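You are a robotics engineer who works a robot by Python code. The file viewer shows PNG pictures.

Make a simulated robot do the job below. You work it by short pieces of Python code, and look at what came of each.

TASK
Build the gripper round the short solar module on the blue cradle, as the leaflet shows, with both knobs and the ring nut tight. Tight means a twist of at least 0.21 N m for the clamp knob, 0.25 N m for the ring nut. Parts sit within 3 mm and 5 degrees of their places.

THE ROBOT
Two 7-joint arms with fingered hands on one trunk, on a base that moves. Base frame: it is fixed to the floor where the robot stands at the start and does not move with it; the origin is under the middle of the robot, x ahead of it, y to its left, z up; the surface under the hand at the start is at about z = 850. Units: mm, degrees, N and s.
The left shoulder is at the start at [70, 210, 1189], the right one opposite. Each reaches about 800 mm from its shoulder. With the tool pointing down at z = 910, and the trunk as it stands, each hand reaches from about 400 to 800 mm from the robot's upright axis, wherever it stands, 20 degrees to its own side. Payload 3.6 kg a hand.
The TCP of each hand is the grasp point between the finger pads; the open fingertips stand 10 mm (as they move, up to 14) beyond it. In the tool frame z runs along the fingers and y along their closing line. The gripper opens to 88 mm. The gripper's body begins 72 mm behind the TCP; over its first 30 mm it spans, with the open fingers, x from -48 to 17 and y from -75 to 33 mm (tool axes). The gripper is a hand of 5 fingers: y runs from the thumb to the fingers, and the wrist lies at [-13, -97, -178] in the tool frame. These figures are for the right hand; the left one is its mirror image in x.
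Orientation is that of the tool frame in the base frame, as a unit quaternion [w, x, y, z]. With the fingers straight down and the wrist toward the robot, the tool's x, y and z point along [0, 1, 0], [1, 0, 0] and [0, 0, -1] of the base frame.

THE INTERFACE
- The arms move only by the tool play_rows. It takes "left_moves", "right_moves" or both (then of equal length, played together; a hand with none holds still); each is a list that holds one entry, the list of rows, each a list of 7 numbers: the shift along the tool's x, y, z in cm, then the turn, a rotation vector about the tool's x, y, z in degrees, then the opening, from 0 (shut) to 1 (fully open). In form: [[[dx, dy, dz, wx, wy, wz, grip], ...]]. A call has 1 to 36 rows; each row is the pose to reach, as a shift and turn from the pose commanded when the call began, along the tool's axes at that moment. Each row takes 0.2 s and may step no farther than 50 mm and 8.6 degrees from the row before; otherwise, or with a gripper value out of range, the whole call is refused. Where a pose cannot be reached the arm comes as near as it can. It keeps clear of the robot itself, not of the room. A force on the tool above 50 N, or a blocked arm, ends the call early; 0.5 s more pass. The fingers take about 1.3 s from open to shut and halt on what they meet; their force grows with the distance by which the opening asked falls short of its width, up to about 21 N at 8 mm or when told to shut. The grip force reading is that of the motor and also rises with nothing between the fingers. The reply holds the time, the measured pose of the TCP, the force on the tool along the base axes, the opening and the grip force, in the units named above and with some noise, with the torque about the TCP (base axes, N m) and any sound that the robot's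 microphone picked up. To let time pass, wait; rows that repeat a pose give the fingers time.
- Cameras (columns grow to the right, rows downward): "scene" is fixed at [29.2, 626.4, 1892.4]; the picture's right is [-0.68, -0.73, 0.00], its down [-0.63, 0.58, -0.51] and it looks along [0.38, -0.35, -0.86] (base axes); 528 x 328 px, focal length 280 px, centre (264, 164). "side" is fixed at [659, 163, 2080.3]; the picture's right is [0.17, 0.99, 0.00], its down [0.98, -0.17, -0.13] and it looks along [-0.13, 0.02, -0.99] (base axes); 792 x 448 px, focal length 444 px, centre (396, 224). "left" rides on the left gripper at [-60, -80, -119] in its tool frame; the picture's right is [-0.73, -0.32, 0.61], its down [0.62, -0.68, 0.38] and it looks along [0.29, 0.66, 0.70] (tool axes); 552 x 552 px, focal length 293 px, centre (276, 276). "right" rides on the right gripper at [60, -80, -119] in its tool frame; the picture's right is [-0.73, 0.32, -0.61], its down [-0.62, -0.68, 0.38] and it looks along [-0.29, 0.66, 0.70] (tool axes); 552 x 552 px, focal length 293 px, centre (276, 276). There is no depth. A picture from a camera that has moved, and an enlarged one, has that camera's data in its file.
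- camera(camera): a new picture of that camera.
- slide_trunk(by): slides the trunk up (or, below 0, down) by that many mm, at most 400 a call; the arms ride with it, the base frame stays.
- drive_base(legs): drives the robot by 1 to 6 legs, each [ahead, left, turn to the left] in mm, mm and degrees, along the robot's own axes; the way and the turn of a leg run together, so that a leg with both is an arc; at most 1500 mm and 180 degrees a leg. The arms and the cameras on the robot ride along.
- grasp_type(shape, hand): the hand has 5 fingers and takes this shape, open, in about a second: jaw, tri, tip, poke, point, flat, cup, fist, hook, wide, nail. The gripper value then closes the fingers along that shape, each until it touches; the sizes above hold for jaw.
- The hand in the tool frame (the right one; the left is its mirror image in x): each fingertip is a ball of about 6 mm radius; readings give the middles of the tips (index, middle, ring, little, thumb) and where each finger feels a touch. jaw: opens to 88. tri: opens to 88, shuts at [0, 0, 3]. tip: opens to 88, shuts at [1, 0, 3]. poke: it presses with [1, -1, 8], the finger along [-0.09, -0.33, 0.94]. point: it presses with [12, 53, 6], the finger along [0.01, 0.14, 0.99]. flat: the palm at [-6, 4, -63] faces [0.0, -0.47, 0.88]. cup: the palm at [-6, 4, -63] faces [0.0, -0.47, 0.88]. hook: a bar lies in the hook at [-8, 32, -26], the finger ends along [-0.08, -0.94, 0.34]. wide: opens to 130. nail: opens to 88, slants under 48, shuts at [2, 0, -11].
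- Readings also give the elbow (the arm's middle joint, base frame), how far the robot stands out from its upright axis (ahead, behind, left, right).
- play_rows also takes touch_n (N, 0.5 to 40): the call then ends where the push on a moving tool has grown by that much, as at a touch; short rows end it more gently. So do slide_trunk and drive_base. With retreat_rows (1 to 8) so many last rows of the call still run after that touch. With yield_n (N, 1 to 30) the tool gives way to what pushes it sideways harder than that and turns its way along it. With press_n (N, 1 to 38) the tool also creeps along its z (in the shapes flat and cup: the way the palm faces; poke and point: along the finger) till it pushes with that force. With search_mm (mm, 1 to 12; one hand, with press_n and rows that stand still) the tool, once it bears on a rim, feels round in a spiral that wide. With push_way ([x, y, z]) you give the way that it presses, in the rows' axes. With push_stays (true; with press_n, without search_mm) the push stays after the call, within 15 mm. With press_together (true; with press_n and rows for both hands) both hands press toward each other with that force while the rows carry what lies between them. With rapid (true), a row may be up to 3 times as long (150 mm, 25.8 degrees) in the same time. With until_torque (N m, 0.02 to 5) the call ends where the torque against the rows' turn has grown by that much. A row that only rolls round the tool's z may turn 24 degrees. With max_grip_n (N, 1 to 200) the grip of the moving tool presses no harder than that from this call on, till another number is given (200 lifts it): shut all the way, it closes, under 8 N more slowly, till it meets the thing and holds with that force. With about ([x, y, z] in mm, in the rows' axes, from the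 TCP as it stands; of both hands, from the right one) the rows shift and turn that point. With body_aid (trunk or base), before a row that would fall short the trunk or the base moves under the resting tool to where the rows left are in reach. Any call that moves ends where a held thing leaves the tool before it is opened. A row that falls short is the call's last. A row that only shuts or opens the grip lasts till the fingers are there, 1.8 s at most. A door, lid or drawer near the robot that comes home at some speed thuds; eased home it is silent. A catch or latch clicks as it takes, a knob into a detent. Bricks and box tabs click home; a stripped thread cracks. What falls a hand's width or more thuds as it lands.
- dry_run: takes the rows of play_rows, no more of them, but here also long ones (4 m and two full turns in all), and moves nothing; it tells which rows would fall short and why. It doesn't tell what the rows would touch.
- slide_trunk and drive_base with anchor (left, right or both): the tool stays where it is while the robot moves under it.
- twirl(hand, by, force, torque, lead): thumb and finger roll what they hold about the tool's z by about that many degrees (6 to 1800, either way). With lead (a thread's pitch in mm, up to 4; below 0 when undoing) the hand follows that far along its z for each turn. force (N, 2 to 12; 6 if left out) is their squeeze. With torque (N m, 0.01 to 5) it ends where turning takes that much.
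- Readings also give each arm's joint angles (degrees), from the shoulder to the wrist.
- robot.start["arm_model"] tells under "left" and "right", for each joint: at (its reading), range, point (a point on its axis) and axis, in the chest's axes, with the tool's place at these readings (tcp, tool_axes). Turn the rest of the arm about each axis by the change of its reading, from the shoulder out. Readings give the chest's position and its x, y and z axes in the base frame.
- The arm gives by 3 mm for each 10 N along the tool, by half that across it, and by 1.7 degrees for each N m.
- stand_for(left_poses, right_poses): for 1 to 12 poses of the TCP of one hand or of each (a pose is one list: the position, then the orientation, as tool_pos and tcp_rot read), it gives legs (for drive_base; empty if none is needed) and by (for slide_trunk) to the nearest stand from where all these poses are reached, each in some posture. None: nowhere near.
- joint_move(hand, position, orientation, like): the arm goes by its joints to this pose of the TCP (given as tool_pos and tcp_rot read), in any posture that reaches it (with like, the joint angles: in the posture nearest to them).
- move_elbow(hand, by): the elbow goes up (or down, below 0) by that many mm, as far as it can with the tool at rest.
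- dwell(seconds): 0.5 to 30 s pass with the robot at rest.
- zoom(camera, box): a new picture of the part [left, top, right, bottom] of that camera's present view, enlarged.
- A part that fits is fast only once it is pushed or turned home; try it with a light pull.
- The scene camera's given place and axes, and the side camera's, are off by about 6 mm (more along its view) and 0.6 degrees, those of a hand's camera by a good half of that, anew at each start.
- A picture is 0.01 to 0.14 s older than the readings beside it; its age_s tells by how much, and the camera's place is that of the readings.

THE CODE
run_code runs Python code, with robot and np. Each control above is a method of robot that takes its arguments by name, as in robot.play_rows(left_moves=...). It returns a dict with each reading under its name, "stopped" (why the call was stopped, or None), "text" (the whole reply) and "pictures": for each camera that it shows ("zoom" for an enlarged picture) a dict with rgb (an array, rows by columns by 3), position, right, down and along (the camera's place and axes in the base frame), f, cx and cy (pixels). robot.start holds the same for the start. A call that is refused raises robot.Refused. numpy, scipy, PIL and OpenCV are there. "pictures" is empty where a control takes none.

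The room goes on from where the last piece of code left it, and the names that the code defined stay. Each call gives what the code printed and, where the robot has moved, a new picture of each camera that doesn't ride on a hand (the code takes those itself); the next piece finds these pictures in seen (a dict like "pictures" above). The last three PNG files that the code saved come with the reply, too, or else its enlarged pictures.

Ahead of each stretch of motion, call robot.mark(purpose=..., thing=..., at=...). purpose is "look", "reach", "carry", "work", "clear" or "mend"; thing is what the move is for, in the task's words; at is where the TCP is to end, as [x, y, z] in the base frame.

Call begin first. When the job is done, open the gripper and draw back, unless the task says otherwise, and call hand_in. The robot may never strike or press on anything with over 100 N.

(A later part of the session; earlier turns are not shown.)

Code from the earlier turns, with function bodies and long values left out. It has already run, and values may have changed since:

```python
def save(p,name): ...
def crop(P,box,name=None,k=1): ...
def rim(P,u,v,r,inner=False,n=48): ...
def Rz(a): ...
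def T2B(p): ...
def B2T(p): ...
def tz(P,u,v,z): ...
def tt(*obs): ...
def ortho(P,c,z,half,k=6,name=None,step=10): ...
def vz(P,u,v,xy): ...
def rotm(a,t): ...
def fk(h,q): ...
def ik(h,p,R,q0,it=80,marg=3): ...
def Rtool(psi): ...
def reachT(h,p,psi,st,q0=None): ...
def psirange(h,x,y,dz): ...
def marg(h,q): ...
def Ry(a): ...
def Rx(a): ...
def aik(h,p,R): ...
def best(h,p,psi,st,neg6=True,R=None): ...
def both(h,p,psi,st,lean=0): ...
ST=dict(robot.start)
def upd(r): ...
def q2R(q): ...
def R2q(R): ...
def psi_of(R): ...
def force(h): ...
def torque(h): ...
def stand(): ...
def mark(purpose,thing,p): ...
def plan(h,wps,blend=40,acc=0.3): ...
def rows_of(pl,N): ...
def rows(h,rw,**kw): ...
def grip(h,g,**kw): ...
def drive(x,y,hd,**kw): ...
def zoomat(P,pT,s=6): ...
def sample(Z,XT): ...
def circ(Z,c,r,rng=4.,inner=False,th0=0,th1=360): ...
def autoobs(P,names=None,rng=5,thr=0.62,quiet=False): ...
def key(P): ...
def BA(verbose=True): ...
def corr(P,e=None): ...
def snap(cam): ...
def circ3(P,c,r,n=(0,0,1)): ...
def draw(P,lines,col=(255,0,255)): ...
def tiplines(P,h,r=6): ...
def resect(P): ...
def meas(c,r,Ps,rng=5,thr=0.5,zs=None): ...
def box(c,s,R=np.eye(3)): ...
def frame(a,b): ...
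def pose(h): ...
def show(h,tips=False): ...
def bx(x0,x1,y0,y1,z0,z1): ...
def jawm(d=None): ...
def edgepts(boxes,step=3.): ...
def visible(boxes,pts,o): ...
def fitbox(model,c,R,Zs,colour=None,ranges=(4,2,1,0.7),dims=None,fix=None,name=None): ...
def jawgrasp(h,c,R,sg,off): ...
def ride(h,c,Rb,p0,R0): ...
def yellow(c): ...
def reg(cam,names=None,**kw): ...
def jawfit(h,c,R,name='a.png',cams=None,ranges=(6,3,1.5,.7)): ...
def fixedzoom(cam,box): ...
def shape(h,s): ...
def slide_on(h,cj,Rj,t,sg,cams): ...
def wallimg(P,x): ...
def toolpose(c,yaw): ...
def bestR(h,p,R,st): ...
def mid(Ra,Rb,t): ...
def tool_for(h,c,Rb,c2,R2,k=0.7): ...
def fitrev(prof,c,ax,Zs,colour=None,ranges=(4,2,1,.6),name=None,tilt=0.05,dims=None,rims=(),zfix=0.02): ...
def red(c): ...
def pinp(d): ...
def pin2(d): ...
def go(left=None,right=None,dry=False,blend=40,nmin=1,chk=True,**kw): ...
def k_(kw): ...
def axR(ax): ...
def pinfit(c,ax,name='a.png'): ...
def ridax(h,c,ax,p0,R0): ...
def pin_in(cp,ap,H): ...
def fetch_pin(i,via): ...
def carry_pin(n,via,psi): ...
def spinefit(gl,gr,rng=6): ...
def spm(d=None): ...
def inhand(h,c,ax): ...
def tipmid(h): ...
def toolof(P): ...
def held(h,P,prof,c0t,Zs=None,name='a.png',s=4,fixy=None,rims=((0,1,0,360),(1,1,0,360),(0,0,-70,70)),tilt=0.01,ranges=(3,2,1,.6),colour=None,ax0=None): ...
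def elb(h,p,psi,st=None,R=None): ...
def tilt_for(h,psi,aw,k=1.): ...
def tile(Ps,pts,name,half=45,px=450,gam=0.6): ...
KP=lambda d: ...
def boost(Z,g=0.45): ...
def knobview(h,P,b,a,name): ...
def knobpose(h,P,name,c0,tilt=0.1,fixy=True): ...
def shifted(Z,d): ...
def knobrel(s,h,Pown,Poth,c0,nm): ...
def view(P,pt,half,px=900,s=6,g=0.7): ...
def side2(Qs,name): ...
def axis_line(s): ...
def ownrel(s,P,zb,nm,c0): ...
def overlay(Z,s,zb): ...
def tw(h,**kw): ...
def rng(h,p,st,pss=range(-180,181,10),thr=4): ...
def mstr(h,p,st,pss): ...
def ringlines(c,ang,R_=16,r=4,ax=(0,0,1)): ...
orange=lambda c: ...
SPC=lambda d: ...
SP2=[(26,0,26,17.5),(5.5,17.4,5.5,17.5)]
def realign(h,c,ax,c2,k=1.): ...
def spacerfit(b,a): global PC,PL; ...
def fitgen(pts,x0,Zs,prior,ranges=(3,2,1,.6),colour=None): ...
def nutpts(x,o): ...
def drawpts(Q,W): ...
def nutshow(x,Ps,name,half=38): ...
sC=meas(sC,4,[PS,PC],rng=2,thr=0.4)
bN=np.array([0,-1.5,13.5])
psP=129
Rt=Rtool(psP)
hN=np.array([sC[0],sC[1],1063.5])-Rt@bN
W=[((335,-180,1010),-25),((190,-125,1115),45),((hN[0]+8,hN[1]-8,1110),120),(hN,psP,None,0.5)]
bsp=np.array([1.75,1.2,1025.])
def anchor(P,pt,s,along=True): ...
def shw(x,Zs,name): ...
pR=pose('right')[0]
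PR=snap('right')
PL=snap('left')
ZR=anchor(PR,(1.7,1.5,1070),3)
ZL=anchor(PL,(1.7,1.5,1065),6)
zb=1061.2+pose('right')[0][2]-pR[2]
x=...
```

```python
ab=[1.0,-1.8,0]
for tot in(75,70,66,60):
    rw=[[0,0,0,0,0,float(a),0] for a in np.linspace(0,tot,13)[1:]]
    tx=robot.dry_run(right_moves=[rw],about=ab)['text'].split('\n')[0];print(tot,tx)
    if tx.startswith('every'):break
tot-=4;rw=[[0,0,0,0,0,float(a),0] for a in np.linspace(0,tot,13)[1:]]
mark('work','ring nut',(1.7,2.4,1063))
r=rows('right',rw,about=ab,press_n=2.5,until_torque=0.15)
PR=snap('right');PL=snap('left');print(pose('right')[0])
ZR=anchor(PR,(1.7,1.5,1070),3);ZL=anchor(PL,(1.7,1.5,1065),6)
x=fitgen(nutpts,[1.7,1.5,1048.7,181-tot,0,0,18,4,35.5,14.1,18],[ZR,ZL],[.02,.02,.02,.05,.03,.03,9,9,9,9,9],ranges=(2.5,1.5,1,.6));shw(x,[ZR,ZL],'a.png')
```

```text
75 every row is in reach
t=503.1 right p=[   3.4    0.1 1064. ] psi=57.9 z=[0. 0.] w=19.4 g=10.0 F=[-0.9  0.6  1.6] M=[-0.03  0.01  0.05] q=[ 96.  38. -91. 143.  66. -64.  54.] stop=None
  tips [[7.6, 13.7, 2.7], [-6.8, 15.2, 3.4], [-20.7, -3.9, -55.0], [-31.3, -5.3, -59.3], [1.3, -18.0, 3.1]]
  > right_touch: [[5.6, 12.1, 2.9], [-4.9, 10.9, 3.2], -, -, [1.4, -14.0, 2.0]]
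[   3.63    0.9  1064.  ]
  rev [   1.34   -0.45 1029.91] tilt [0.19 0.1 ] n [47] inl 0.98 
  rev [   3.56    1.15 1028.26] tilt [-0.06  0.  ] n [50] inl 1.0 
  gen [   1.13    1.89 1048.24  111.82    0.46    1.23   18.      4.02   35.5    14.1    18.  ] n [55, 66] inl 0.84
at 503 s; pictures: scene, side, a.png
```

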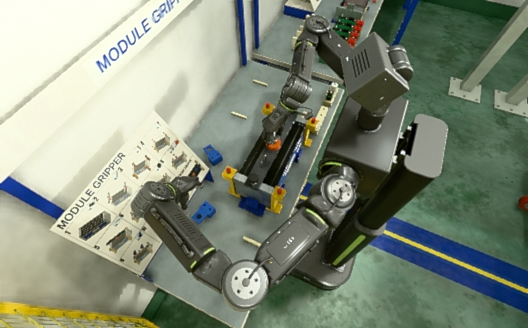

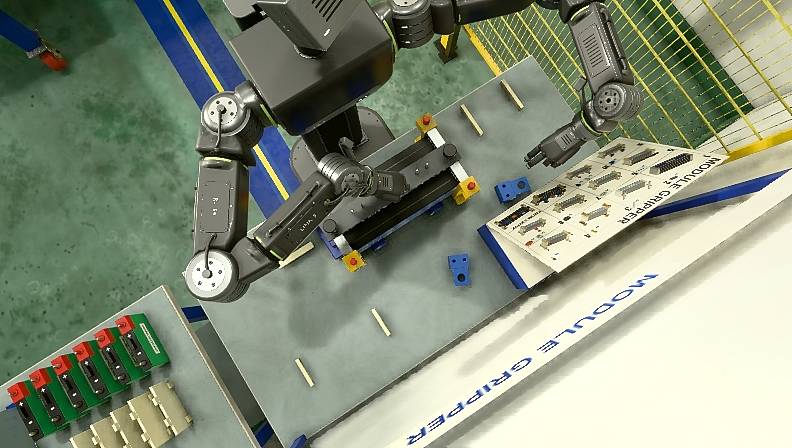

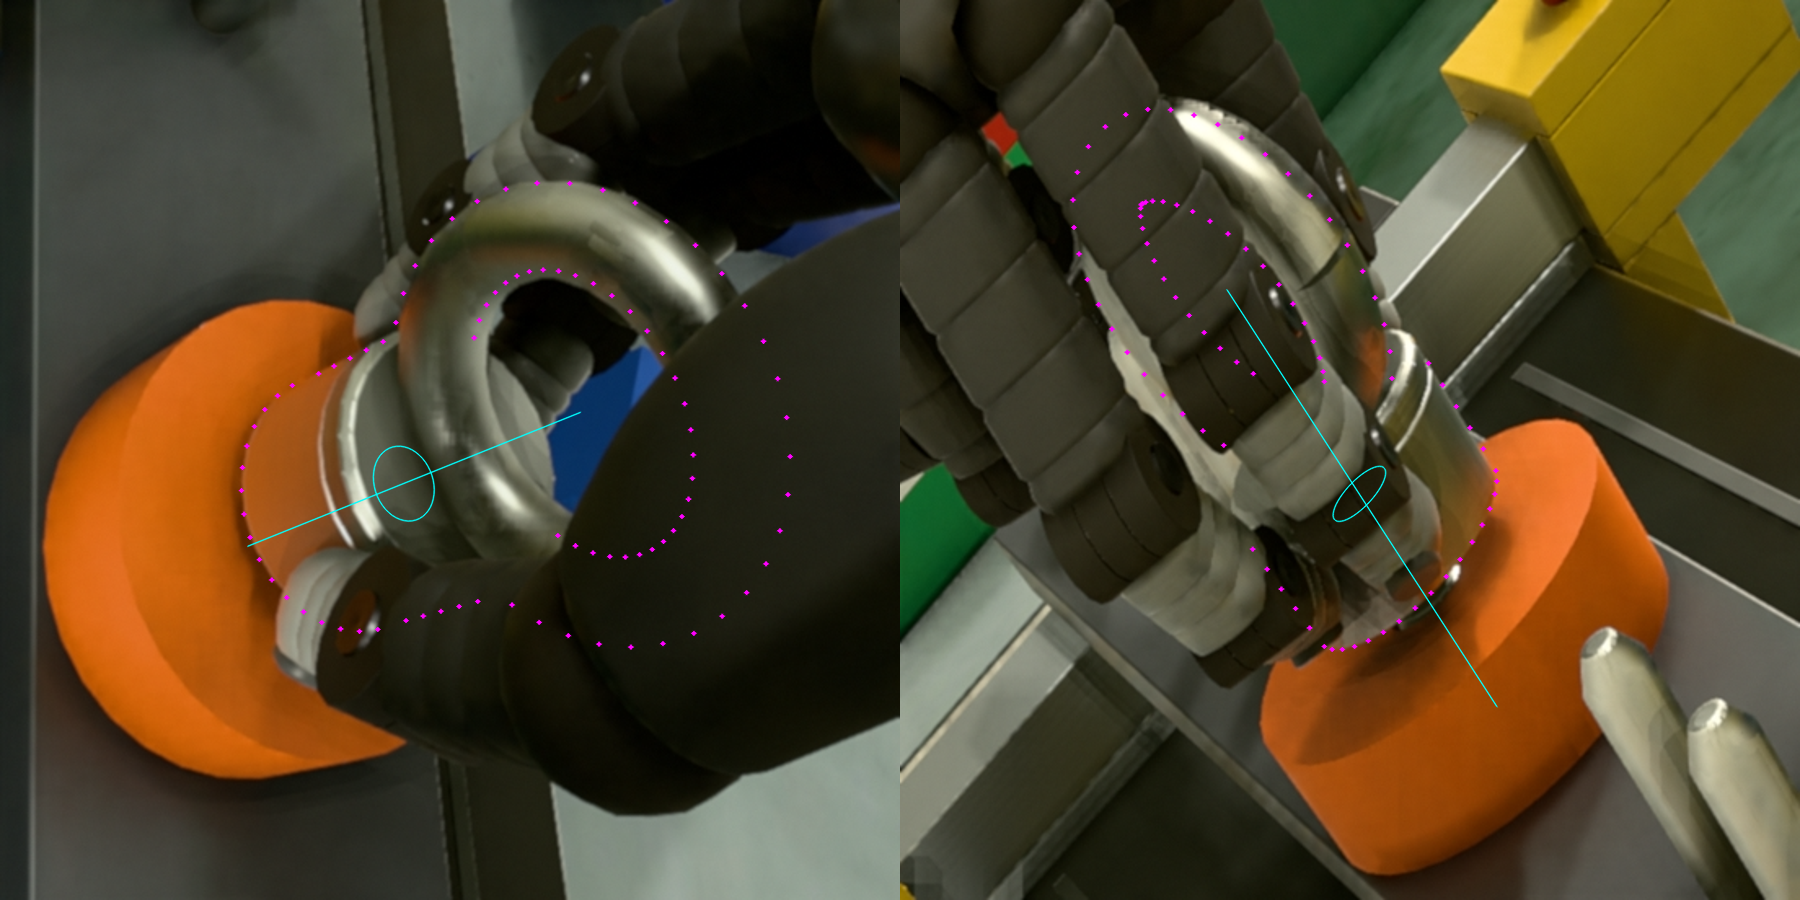

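```python
mark('work','ring nut',(3.6,0.9,1066))
r=rows('right',[[0,0,-0.08*i,0,0,0,0] for i in range(1,5)],touch_n=6);print(pose('right')[0])
```

```text
t=504.1 right p=[   1.9    1.3 1065.7] psi=58.0 z=[-0.2 -0. ] w=18.0 g=10.0 F=[-1.1 -0.4 -3.1] M=[0.   0.01 0.  ] q=[ 96.  38. -91. 143.  66. -64.  54.] stop=None
  tips [[8.1, 15.1, 4.0], [-6.6, 14.2, 3.0], [-20.7, -3.9, -55.0], [-31.3, -5.3, -59.3], [1.3, -18.0, 3.1]]
  > right_touch: [[5.7, 12.4, 4.0], [-5.3, 11.1, 2.7], -, -, [1.5, -14.2, 2.6]]
[   3.63    0.57 1067.16]
at 504 s; pictures: scene, side
```

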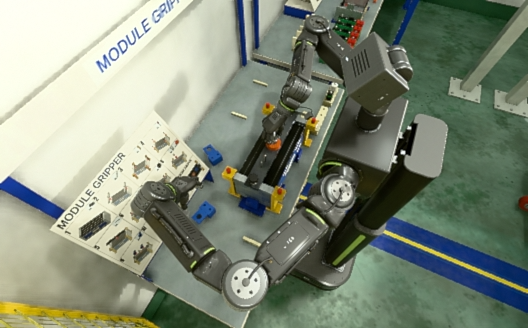

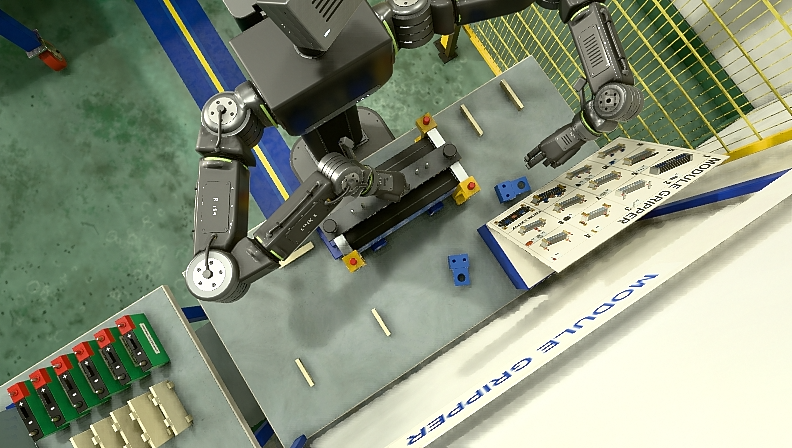

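```python
Zold=ZL;PL=snap('left');ZL=anchor(PL,(1.7,1.5,1065),6)
side2([crop(Zold,(150,150,450,450),None,3),crop(ZL,(150,150,450,450),None,3)],'a.png')
```

```text
rev [   3.53    1.03 1028.19] tilt [-0.05  0.01] n [49] inl 0.98
at 504 s; pictures: a.png
```

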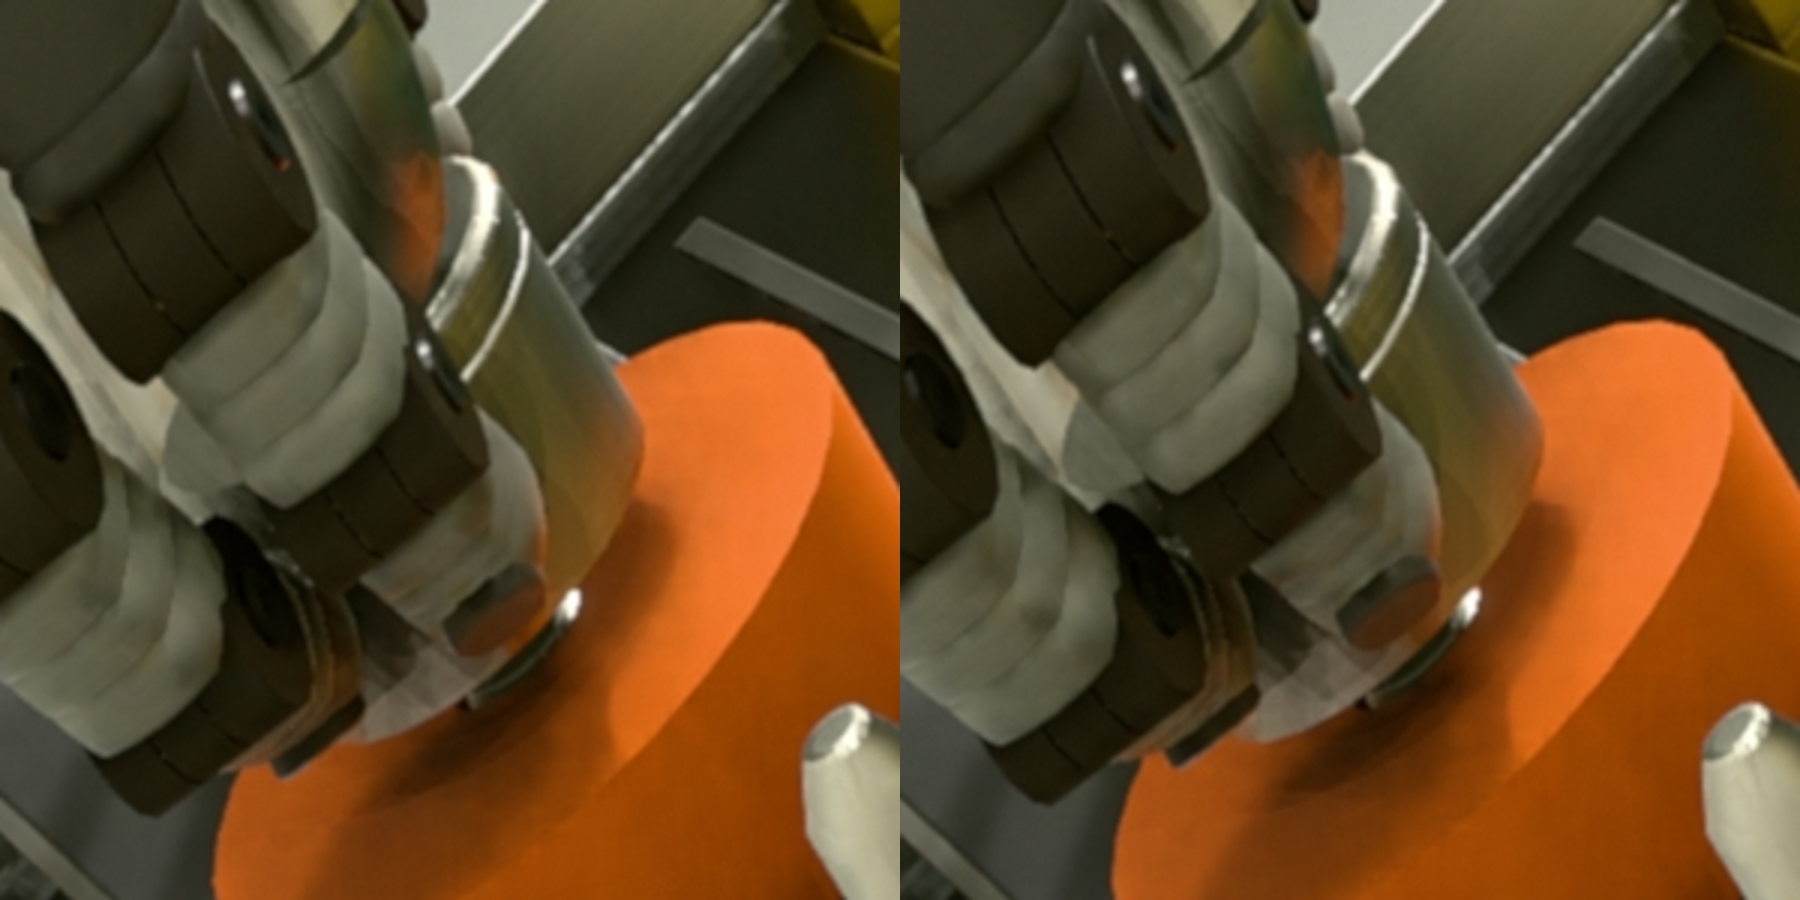

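```python
grip('right',1.0)
thb=np.array([-0.5,-49.6,1.5]);AX=np.array([1.5,0.8]);
def thumb_rows(seq):
    p0,R0=pose('right');out=[]
    for a,r_,z in seq:
        q=np.array([AX[0]+r_*np.cos(np.radians(a)),AX[1]+r_*np.sin(np.radians(a)),z])-R0@thb
        out.append([*((q-p0)@R0/10),0,0,0,1.0])
    return out
zc=1048.3+35.5+2
seq=[(-124,46,1074),(-132,37,1083),(-148,28,zc),(-172,22,zc)]
for i in range(0,18): seq.append((-200-30*i,20,zc-2*max(0,30*i-15)/360))
rw=thumb_rows(seq);print(robot.dry_run(right_moves=[[list(map(float,k)) for k in rw]])['text'].split('\n')[0],seq[-1])
mark('work','ring nut',(28,43,1085))
r=rows('right',rw,touch_n=8)
PR=snap('right');PL=snap('left');PS=snap('side');PC=snap('scene');tile([PR,PL,PS,PC],[(1.7,1.5,1070)],'a.png',45,480)
```

```text
t=509.4 right p=[   2.5    2.  1067.7] psi=57.9 z=[-0.1 -0.1] w=80.4 g=0.1 F=[-0.2 -0.1 -0.1] M=[ 0.02  0.   -0.01] q=[ 96.  38. -90. 143.  67. -64.  54.] stop=None
  tips [[8.0, 50.0, 1.4], [-7.1, 49.9, 3.5], [-21.1, -5.8, -47.3], [-31.2, -6.1, -53.2], [0.5, -49.9, 1.3]]
  > right_mean force: [-0.08, -0.23, -0.29]
every row is in reach (-710, 20, 1083.05)
t=521.2 right p=[  47.5   47.5 1085.4] psi=58.0 z=[-0.1 -0.2] w=77.5 g=0.1 F=[ 1.6 -0.4  0.1] M=[0.   0.   0.12] q=[ 98.  29. -89. 130.  72. -63.  49.] stop=None
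  tips [[8.0, 50.0, 1.4], [-7.1, 49.9, 3.5], [-21.1, -5.8, -47.3], [-31.2, -6.1, -53.2], [-3.0, -43.4, 2.2]]
  > right_touch: [-, -, -, -, [2.4, -46.9, -1.8]]
at 524 s; pictures: scene, side, a.png
```

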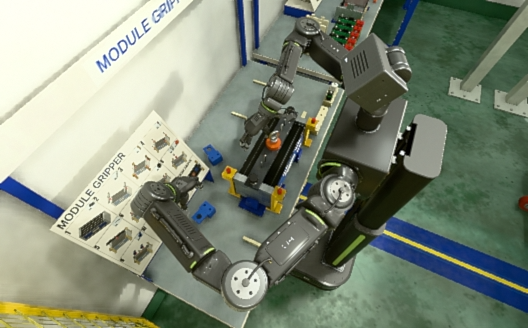

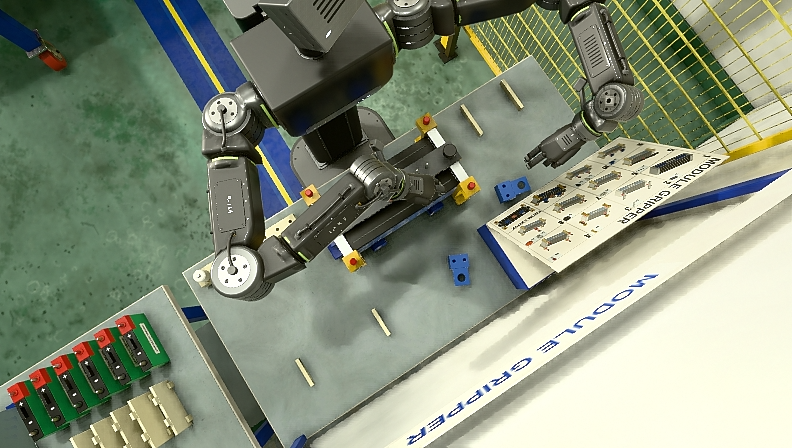

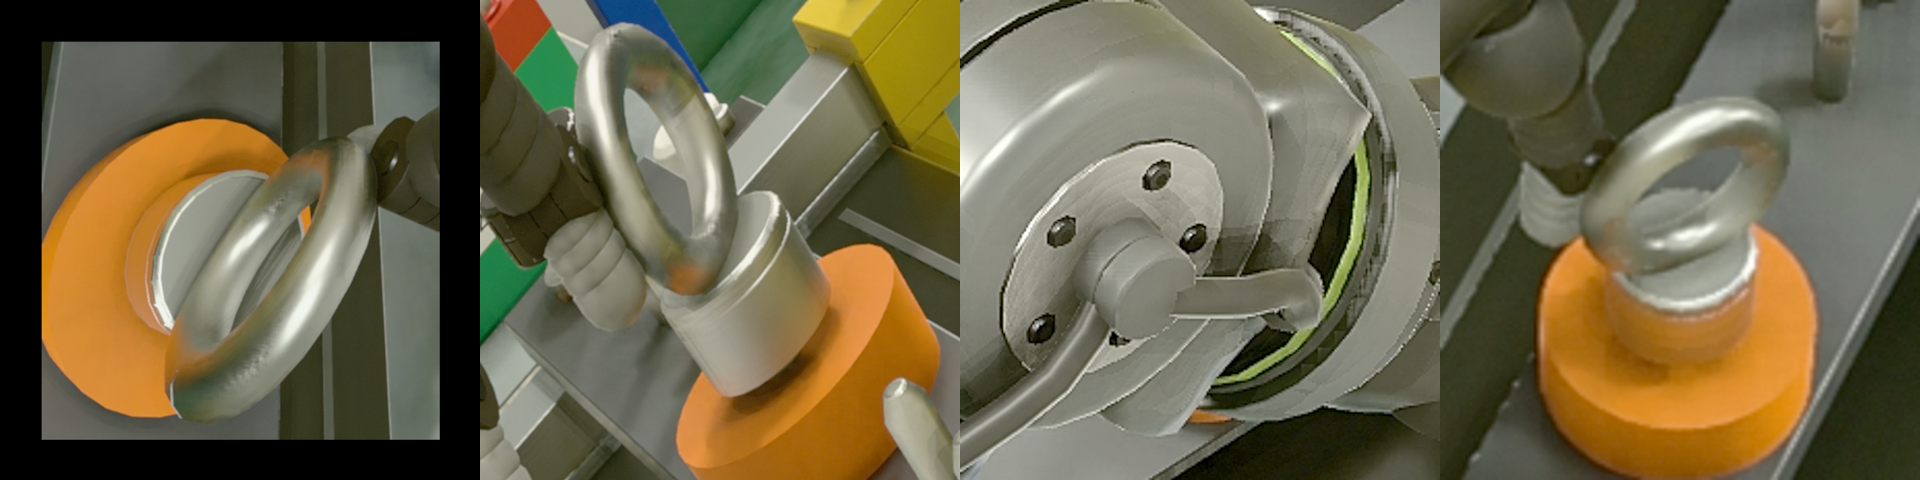

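```python
def nutstate(h0s=range(0,180,20),z0=1047,name='a.png'):
    global PR,PL,PC,ZR,ZL
    PR=snap('right');PL=snap('left');PC=snap('scene')
    ZL=anchor(PL,(1.7,1.5,1070),6);ZC=zoomat(PC,np.array([1.7,1.5,1070]),6);res=[]
    import io,contextlib
    for h0 in h0s:
        f=io.StringIO()
        with contextlib.redirect_stdout(f): x=fitgen(nutpts,[1.5,1.5,z0,h0,0,0,18,4.1,35.5,14.1,18],[ZL,ZC],[.5,.5,.02,.01,1,1,9,9,9,9,9],ranges=(3,2,1,.6))
        res.append((float(f.getvalue().split('inl')[1]),x,f.getvalue()))
    res.sort(key=lambda k:-k[0]);print(res[0][2],res[1][2] if len(res)>1 else '');x=res[0][1]
    Qs=[crop(ZL,(0,0,552,552),None,900/552),view(PC,x[:3]+[0,0,25],45)]
    side2([drawpts(Q,nutpts(x,B2T(corr(Q)['position']))[0]) for Q in Qs],name);return x
x=nutstate()
r=robot.dry_run(right_moves=[[[0,0,0,0,0,0,1.]]]);print(B2T(np.array(r['right fingertips at the last pose, as now bent (base frame)']))[4])
```

```text
rev [   3.48    1.02 1028.23] tilt [-0.05  0.05] n [51] inl 1.0 
  gen [   1.46    2.2  1047.28    3.12    0.03   -0.41   17.99    4.07   35.5    14.09   18.  ] n [73, 80] inl 0.96
   gen [   1.51    2.37 1047.47   18.95    0.17    0.29   18.02    4.08   35.51   14.1    18.  ] n [74, 80] inl 0.95

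[  21.72    7.99 1085.  ]
at 531 s; pictures: scene, side, a.png
```

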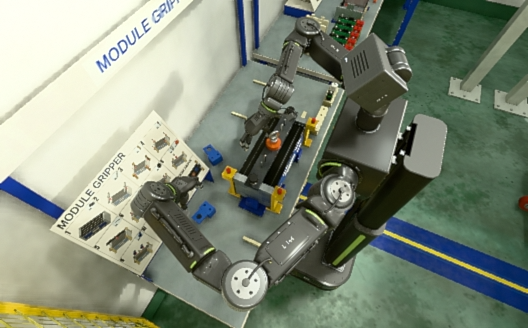

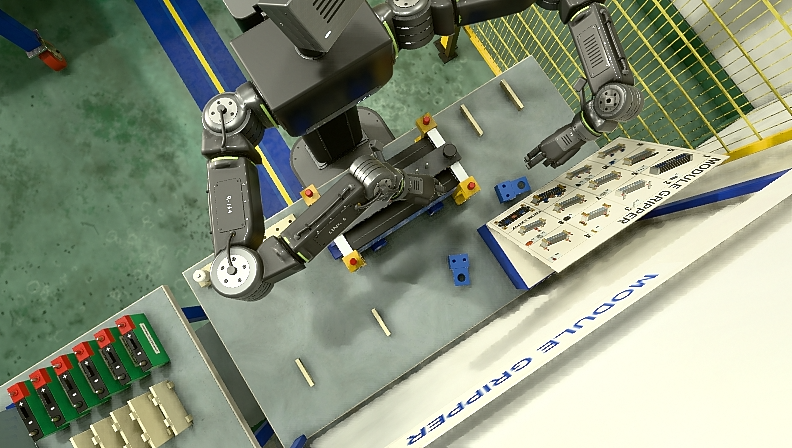

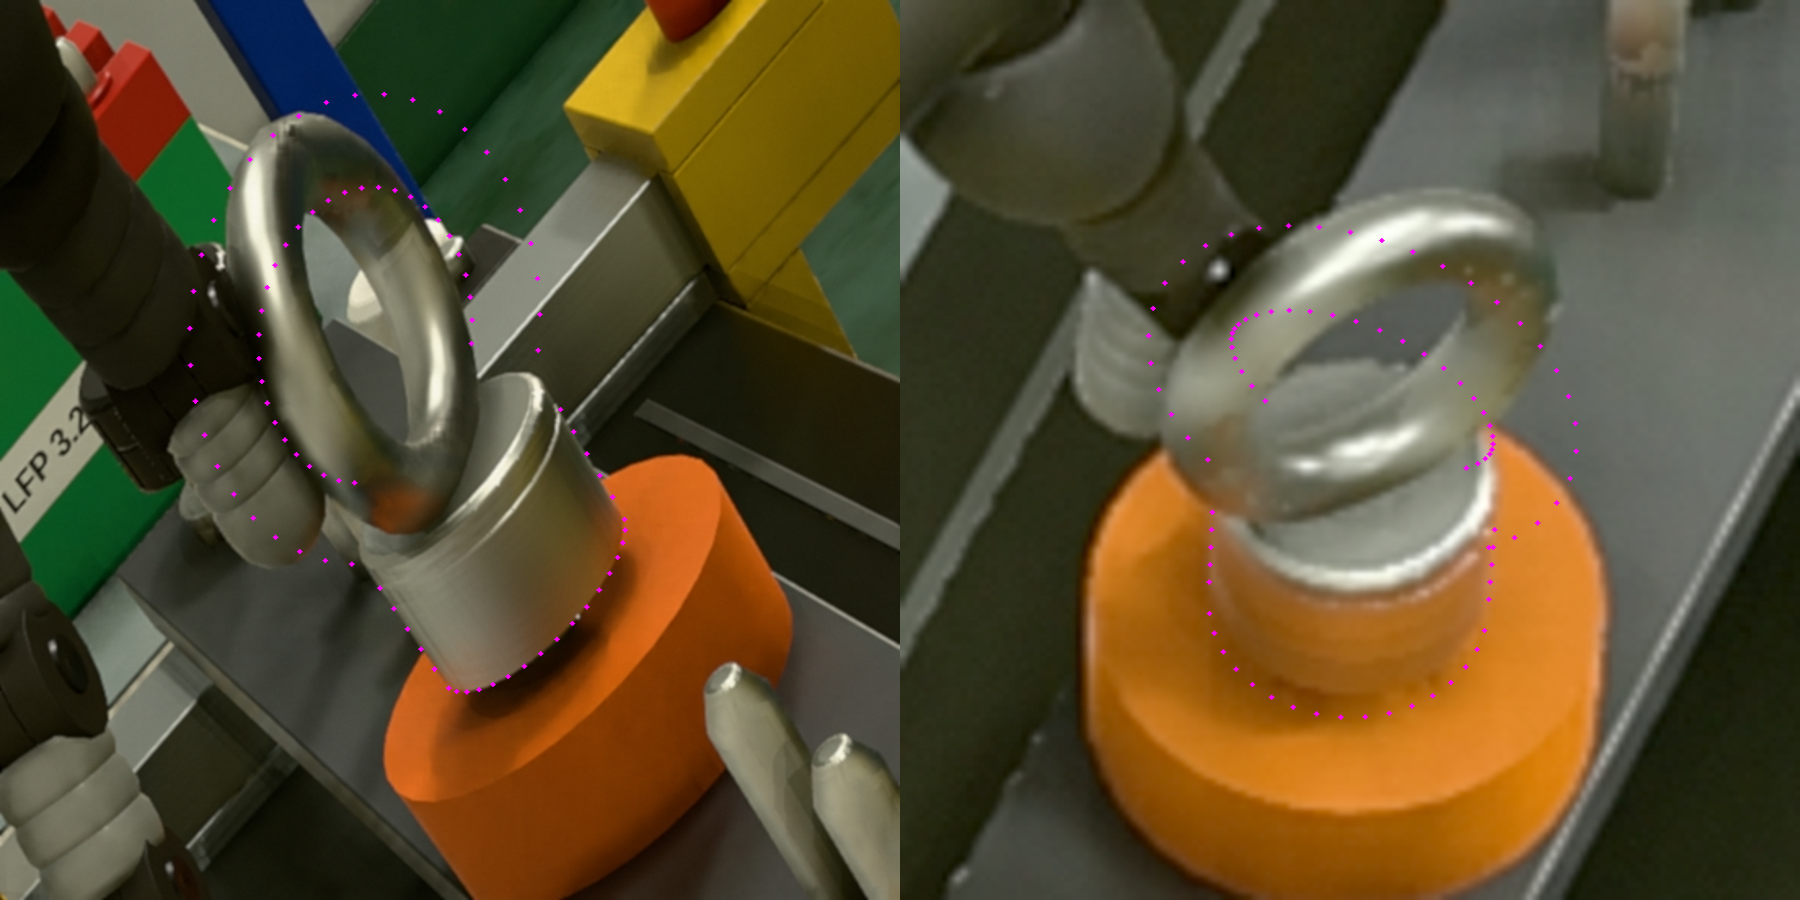

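```python
x=nutstate([55],1047.3,'b.png')
p,R=pose('right');th=p+R@np.array(ST['right_fingertips'][4]);th0=p+R@thb;print(p,th,th0)
Qs=[crop(ZL,(0,0,552,552),None,900/552),view(PR,(10,8,1080),45,s=2.2)]
out=[]
for Q in Qs:
    o=B2T(corr(Q)['position']);Q=drawpts(Q,nutpts(x,o)[0]);Q=draw(Q,[circ3(None,th,6,th-o)],(0,255,255));Q=draw(Q,[circ3(None,th0,6,th0-o)],(255,255,0));out.append(Q)
side2(out,'a.png')
```

```text
rev [   3.46    1.03 1028.22] tilt [-0.06  0.04] n [51] inl 1.0 
  gen [   1.42    2.62 1047.78   54.58    0.22    0.     18.      4.11   35.51   14.1    18.  ] n [89, 89] inl 0.88
 
[  46.08   46.69 1084.63] [  25.62    8.29 1082.42] [  20.22    4.36 1083.12]
at 540 s; pictures: scene, side, b.png, a.png
```

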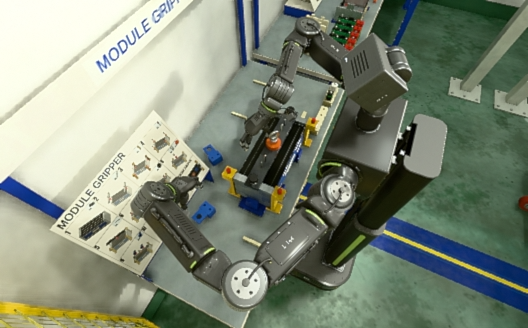

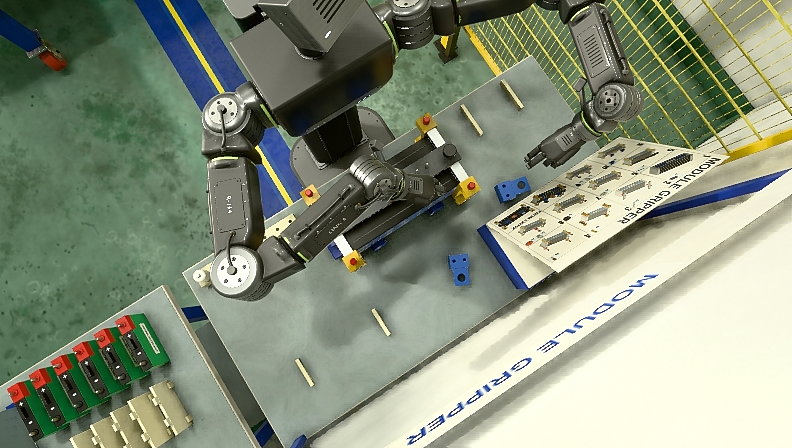

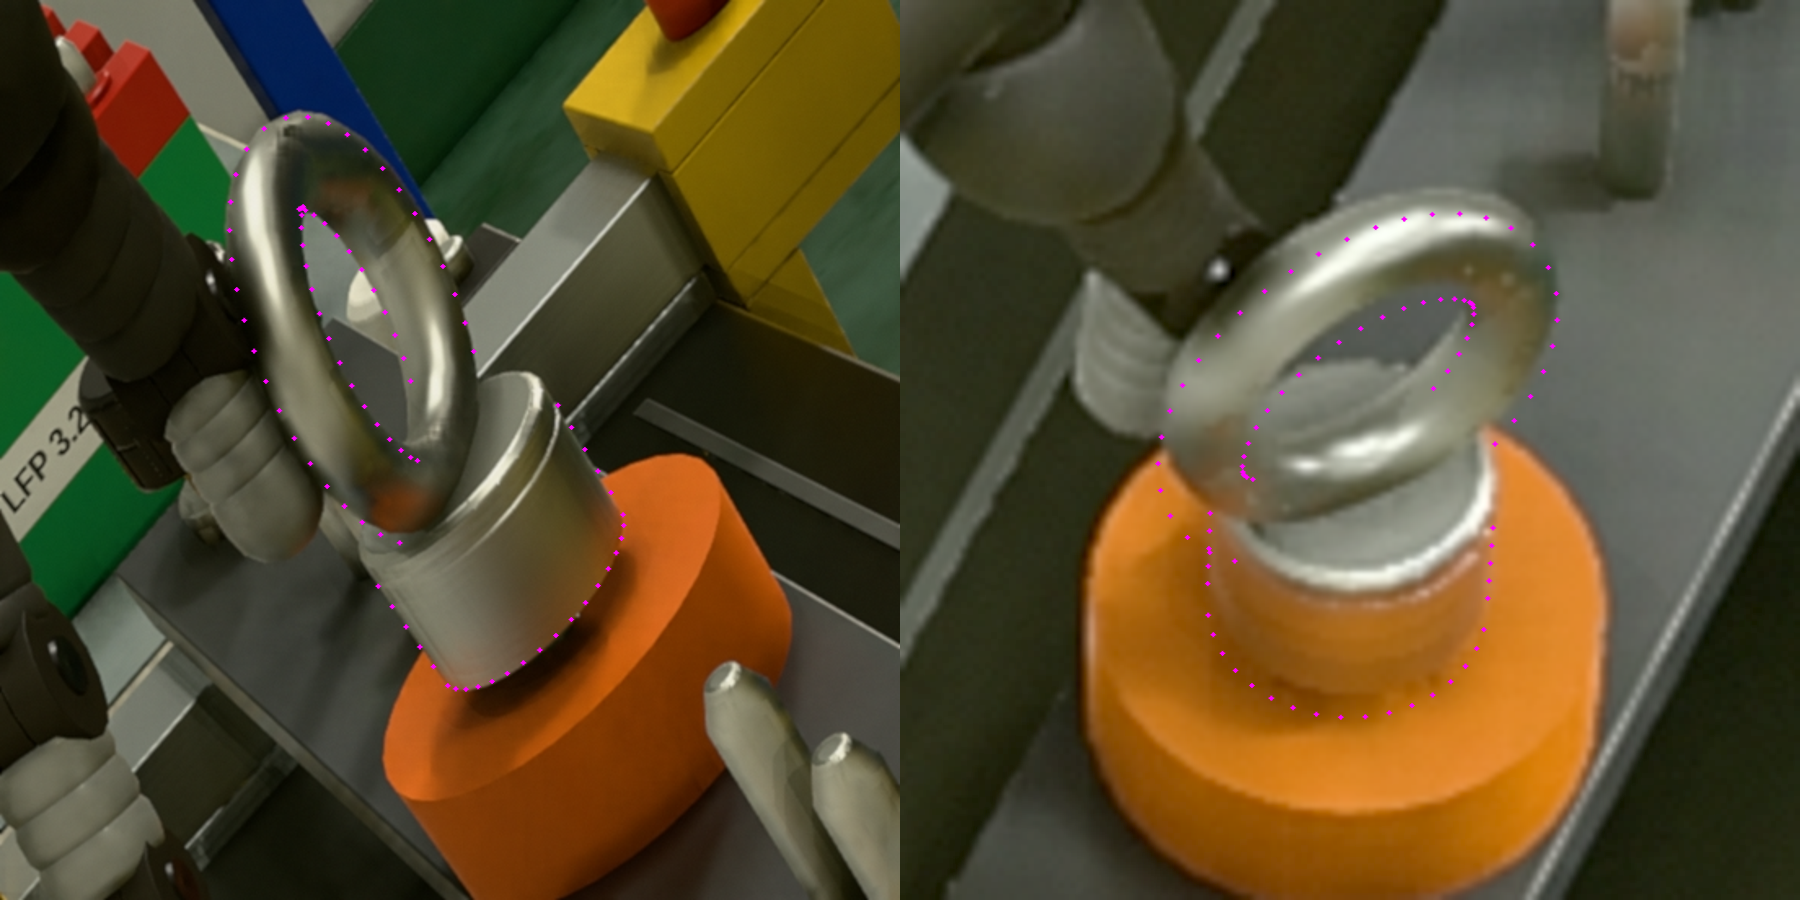

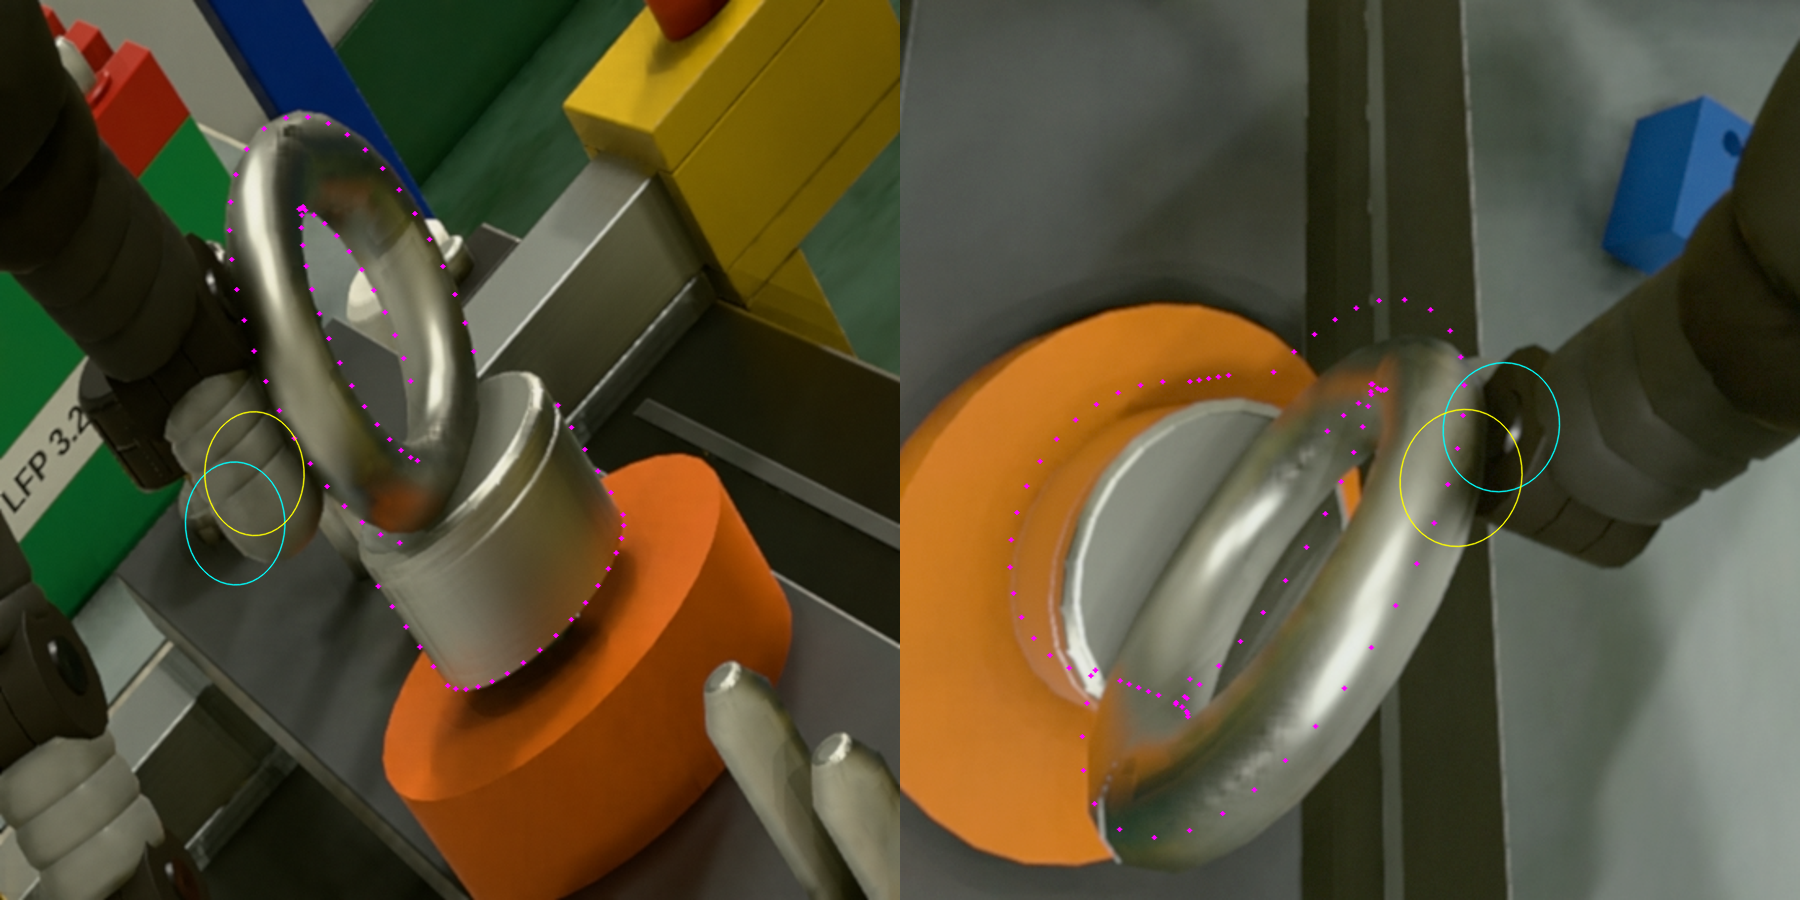

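```python
ps=psi_of(pose('right')[1]);print(ps)
def uv2(u,v,z): return (ps+np.degrees(np.arctan2(v,u)),np.hypot(u,v),z)
def loop(z,first=False):
    s=[uv2(8,-19,z),uv2(-10,-18,z)] if first else [uv2(29,11,z),uv2(35,-4,z),uv2(20,-19,z),uv2(-8,-19,z)]
    return s+[(ps+f,19.5,z-1.0*(210-f)/180) for f in(212,186,160,134,108,82,56,33)]
seq=loop(1084.5,True)+loop(1083.5)+loop(1082.5)
rw=thumb_rows(seq);print(len(rw),robot.dry_run(right_moves=[[list(map(float,k)) for k in rw]])['text'].split('\n')[0])
mark('mend','ring nut',(28,62,1083))
r=rows('right',rw[:10]+rw[9:10])
x=nutstate([55],1046.5,'b.png')
```

```text
58.0007053305521
34 every row is in reach
t=545.0 right p=[  27.9   63.2 1085.6] psi=57.9 z=[-0.2 -0.2] w=84.2 g=0.1 F=[-1.1 -0.5 -0.4] M=[0.03 0.04 0.03] q=[ 98.  25. -89. 131.  69. -65.  55.] stop=None
  tips [[8.0, 50.0, 1.4], [-7.1, 49.9, 3.5], [-21.1, -5.8, -47.3], [-31.2, -6.1, -53.2], [0.3, -49.6, 1.3]]
  rev [   3.54    1.32 1028.32] tilt [-0.05  0.02] n [51] inl 1.0 
  gen [   1.57    3.12 1047.57   57.41   -0.15    0.07   18.      4.11   35.5    14.1    18.  ] n [71, 69] inl 0.86
at 545 s; pictures: scene, side, b.png
```

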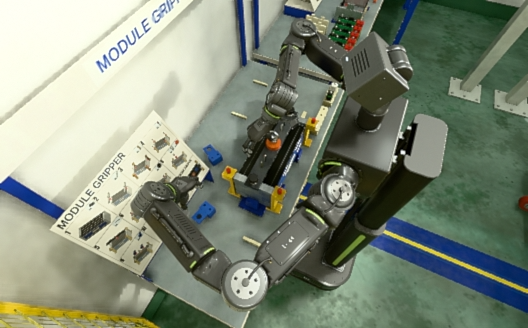

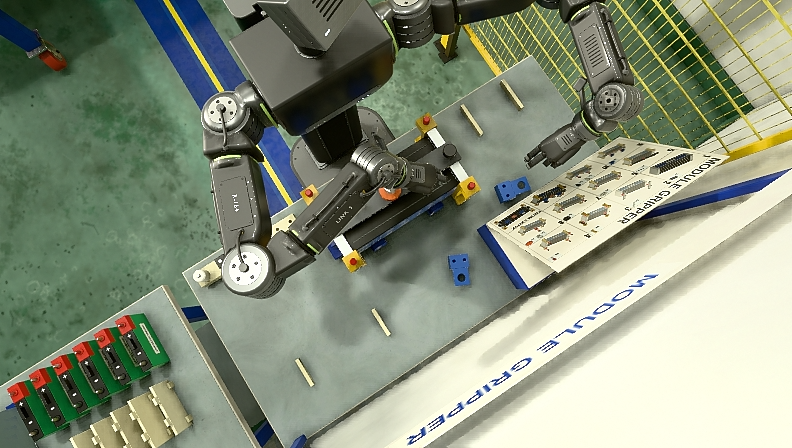

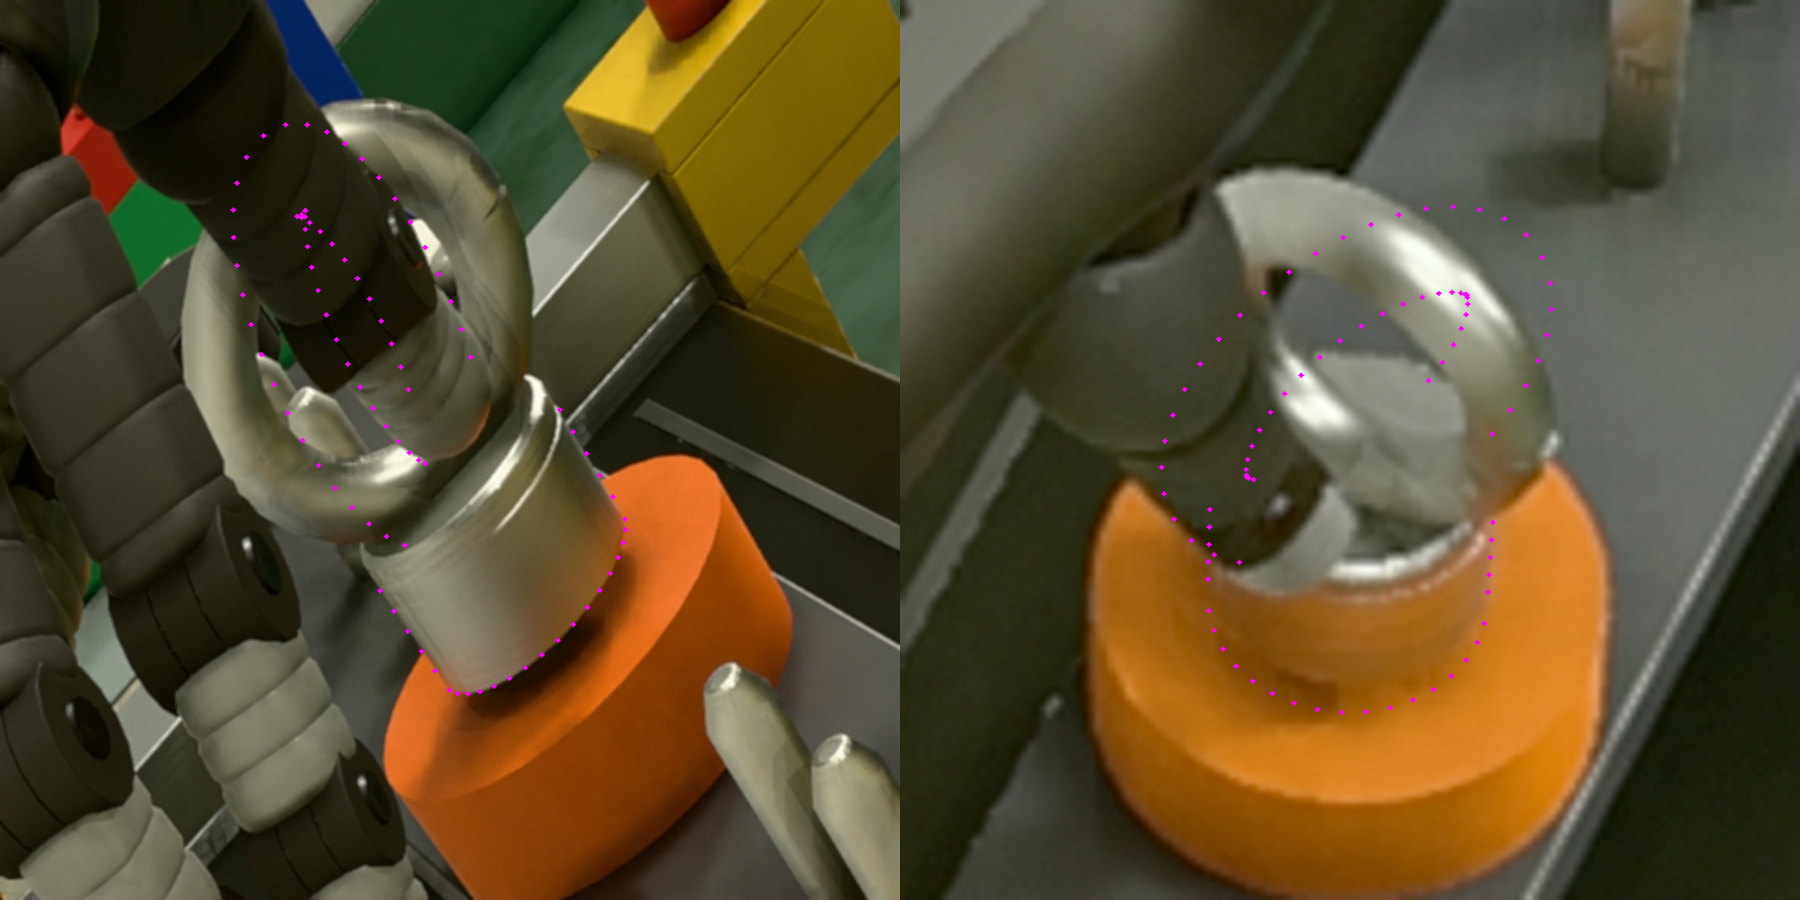

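```python
mark('mend','ring nut',(2,2,1062))
p=pose('right')[0]
go(right=[((p[0]+2,p[1]+3,1122),60),((61,3,1124),85)],blend=20)
drive(-381,-1,-0.5)
shape('right','jaw');show('left')
PR=snap('right');save(PR,'a.png')
x=nutstate([175],1047.4,'b.png');print(pose('right')[0],toolof(PR)[0])
```

```text
t=547.0 right p=[  62.     3.7 1123.5] psi=85.1 z=[-0.1  0. ] w=84.2 g=0.0 F=[-0.2  0.5  0. ] M=[0.   0.01 0.02] q=[ 96.  38. -81. 122. 101. -62.  -1.] stop=None
stand [-376.7    0.2   -0.1 1224.3] None
t=549.8 right p=[   0.6    2.6 1124.3] psi=85.3 z=[-0.1  0. ] w=84.4 g=0.1 F=[-0.1  0.9 -0.2] M=[-0.02 -0.01  0.  ] q=[ 96.  38. -81. 122. 101. -62.  -1.] stop=None
  tips [[5.4, 50.4, 1.9], [-9.0, 49.9, 4.1], [-23.0, 43.4, 1.8], [-36.7, 39.2, -10.7], [0.3, -49.6, 1.3]]
t=549.8 left p=[  71.6  329.6 1101.3] psi=-88.2 z=[0.2 0.1] w=64.4 g=0.1 F=[-0.5  0.1 -0.8] M=[-0.03 -0.01 -0.01] q=[ 110.   75. -104.   96.  130.  -81.  -69.] stop=None
  rev [   1.33    2.41 1027.54] tilt [-0.01 -0.07] n [52] inl 0.98 
  gen [   1.86    1.2  1046.78  172.52    0.38    0.42   17.97    4.12   35.51   14.1    18.  ] n [81, 83] inl 0.84
 
[   1.47    2.64 1124.51] [   0.81    3.46 1125.43]
at 550 s; pictures: scene, side, a.png, b.png
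```

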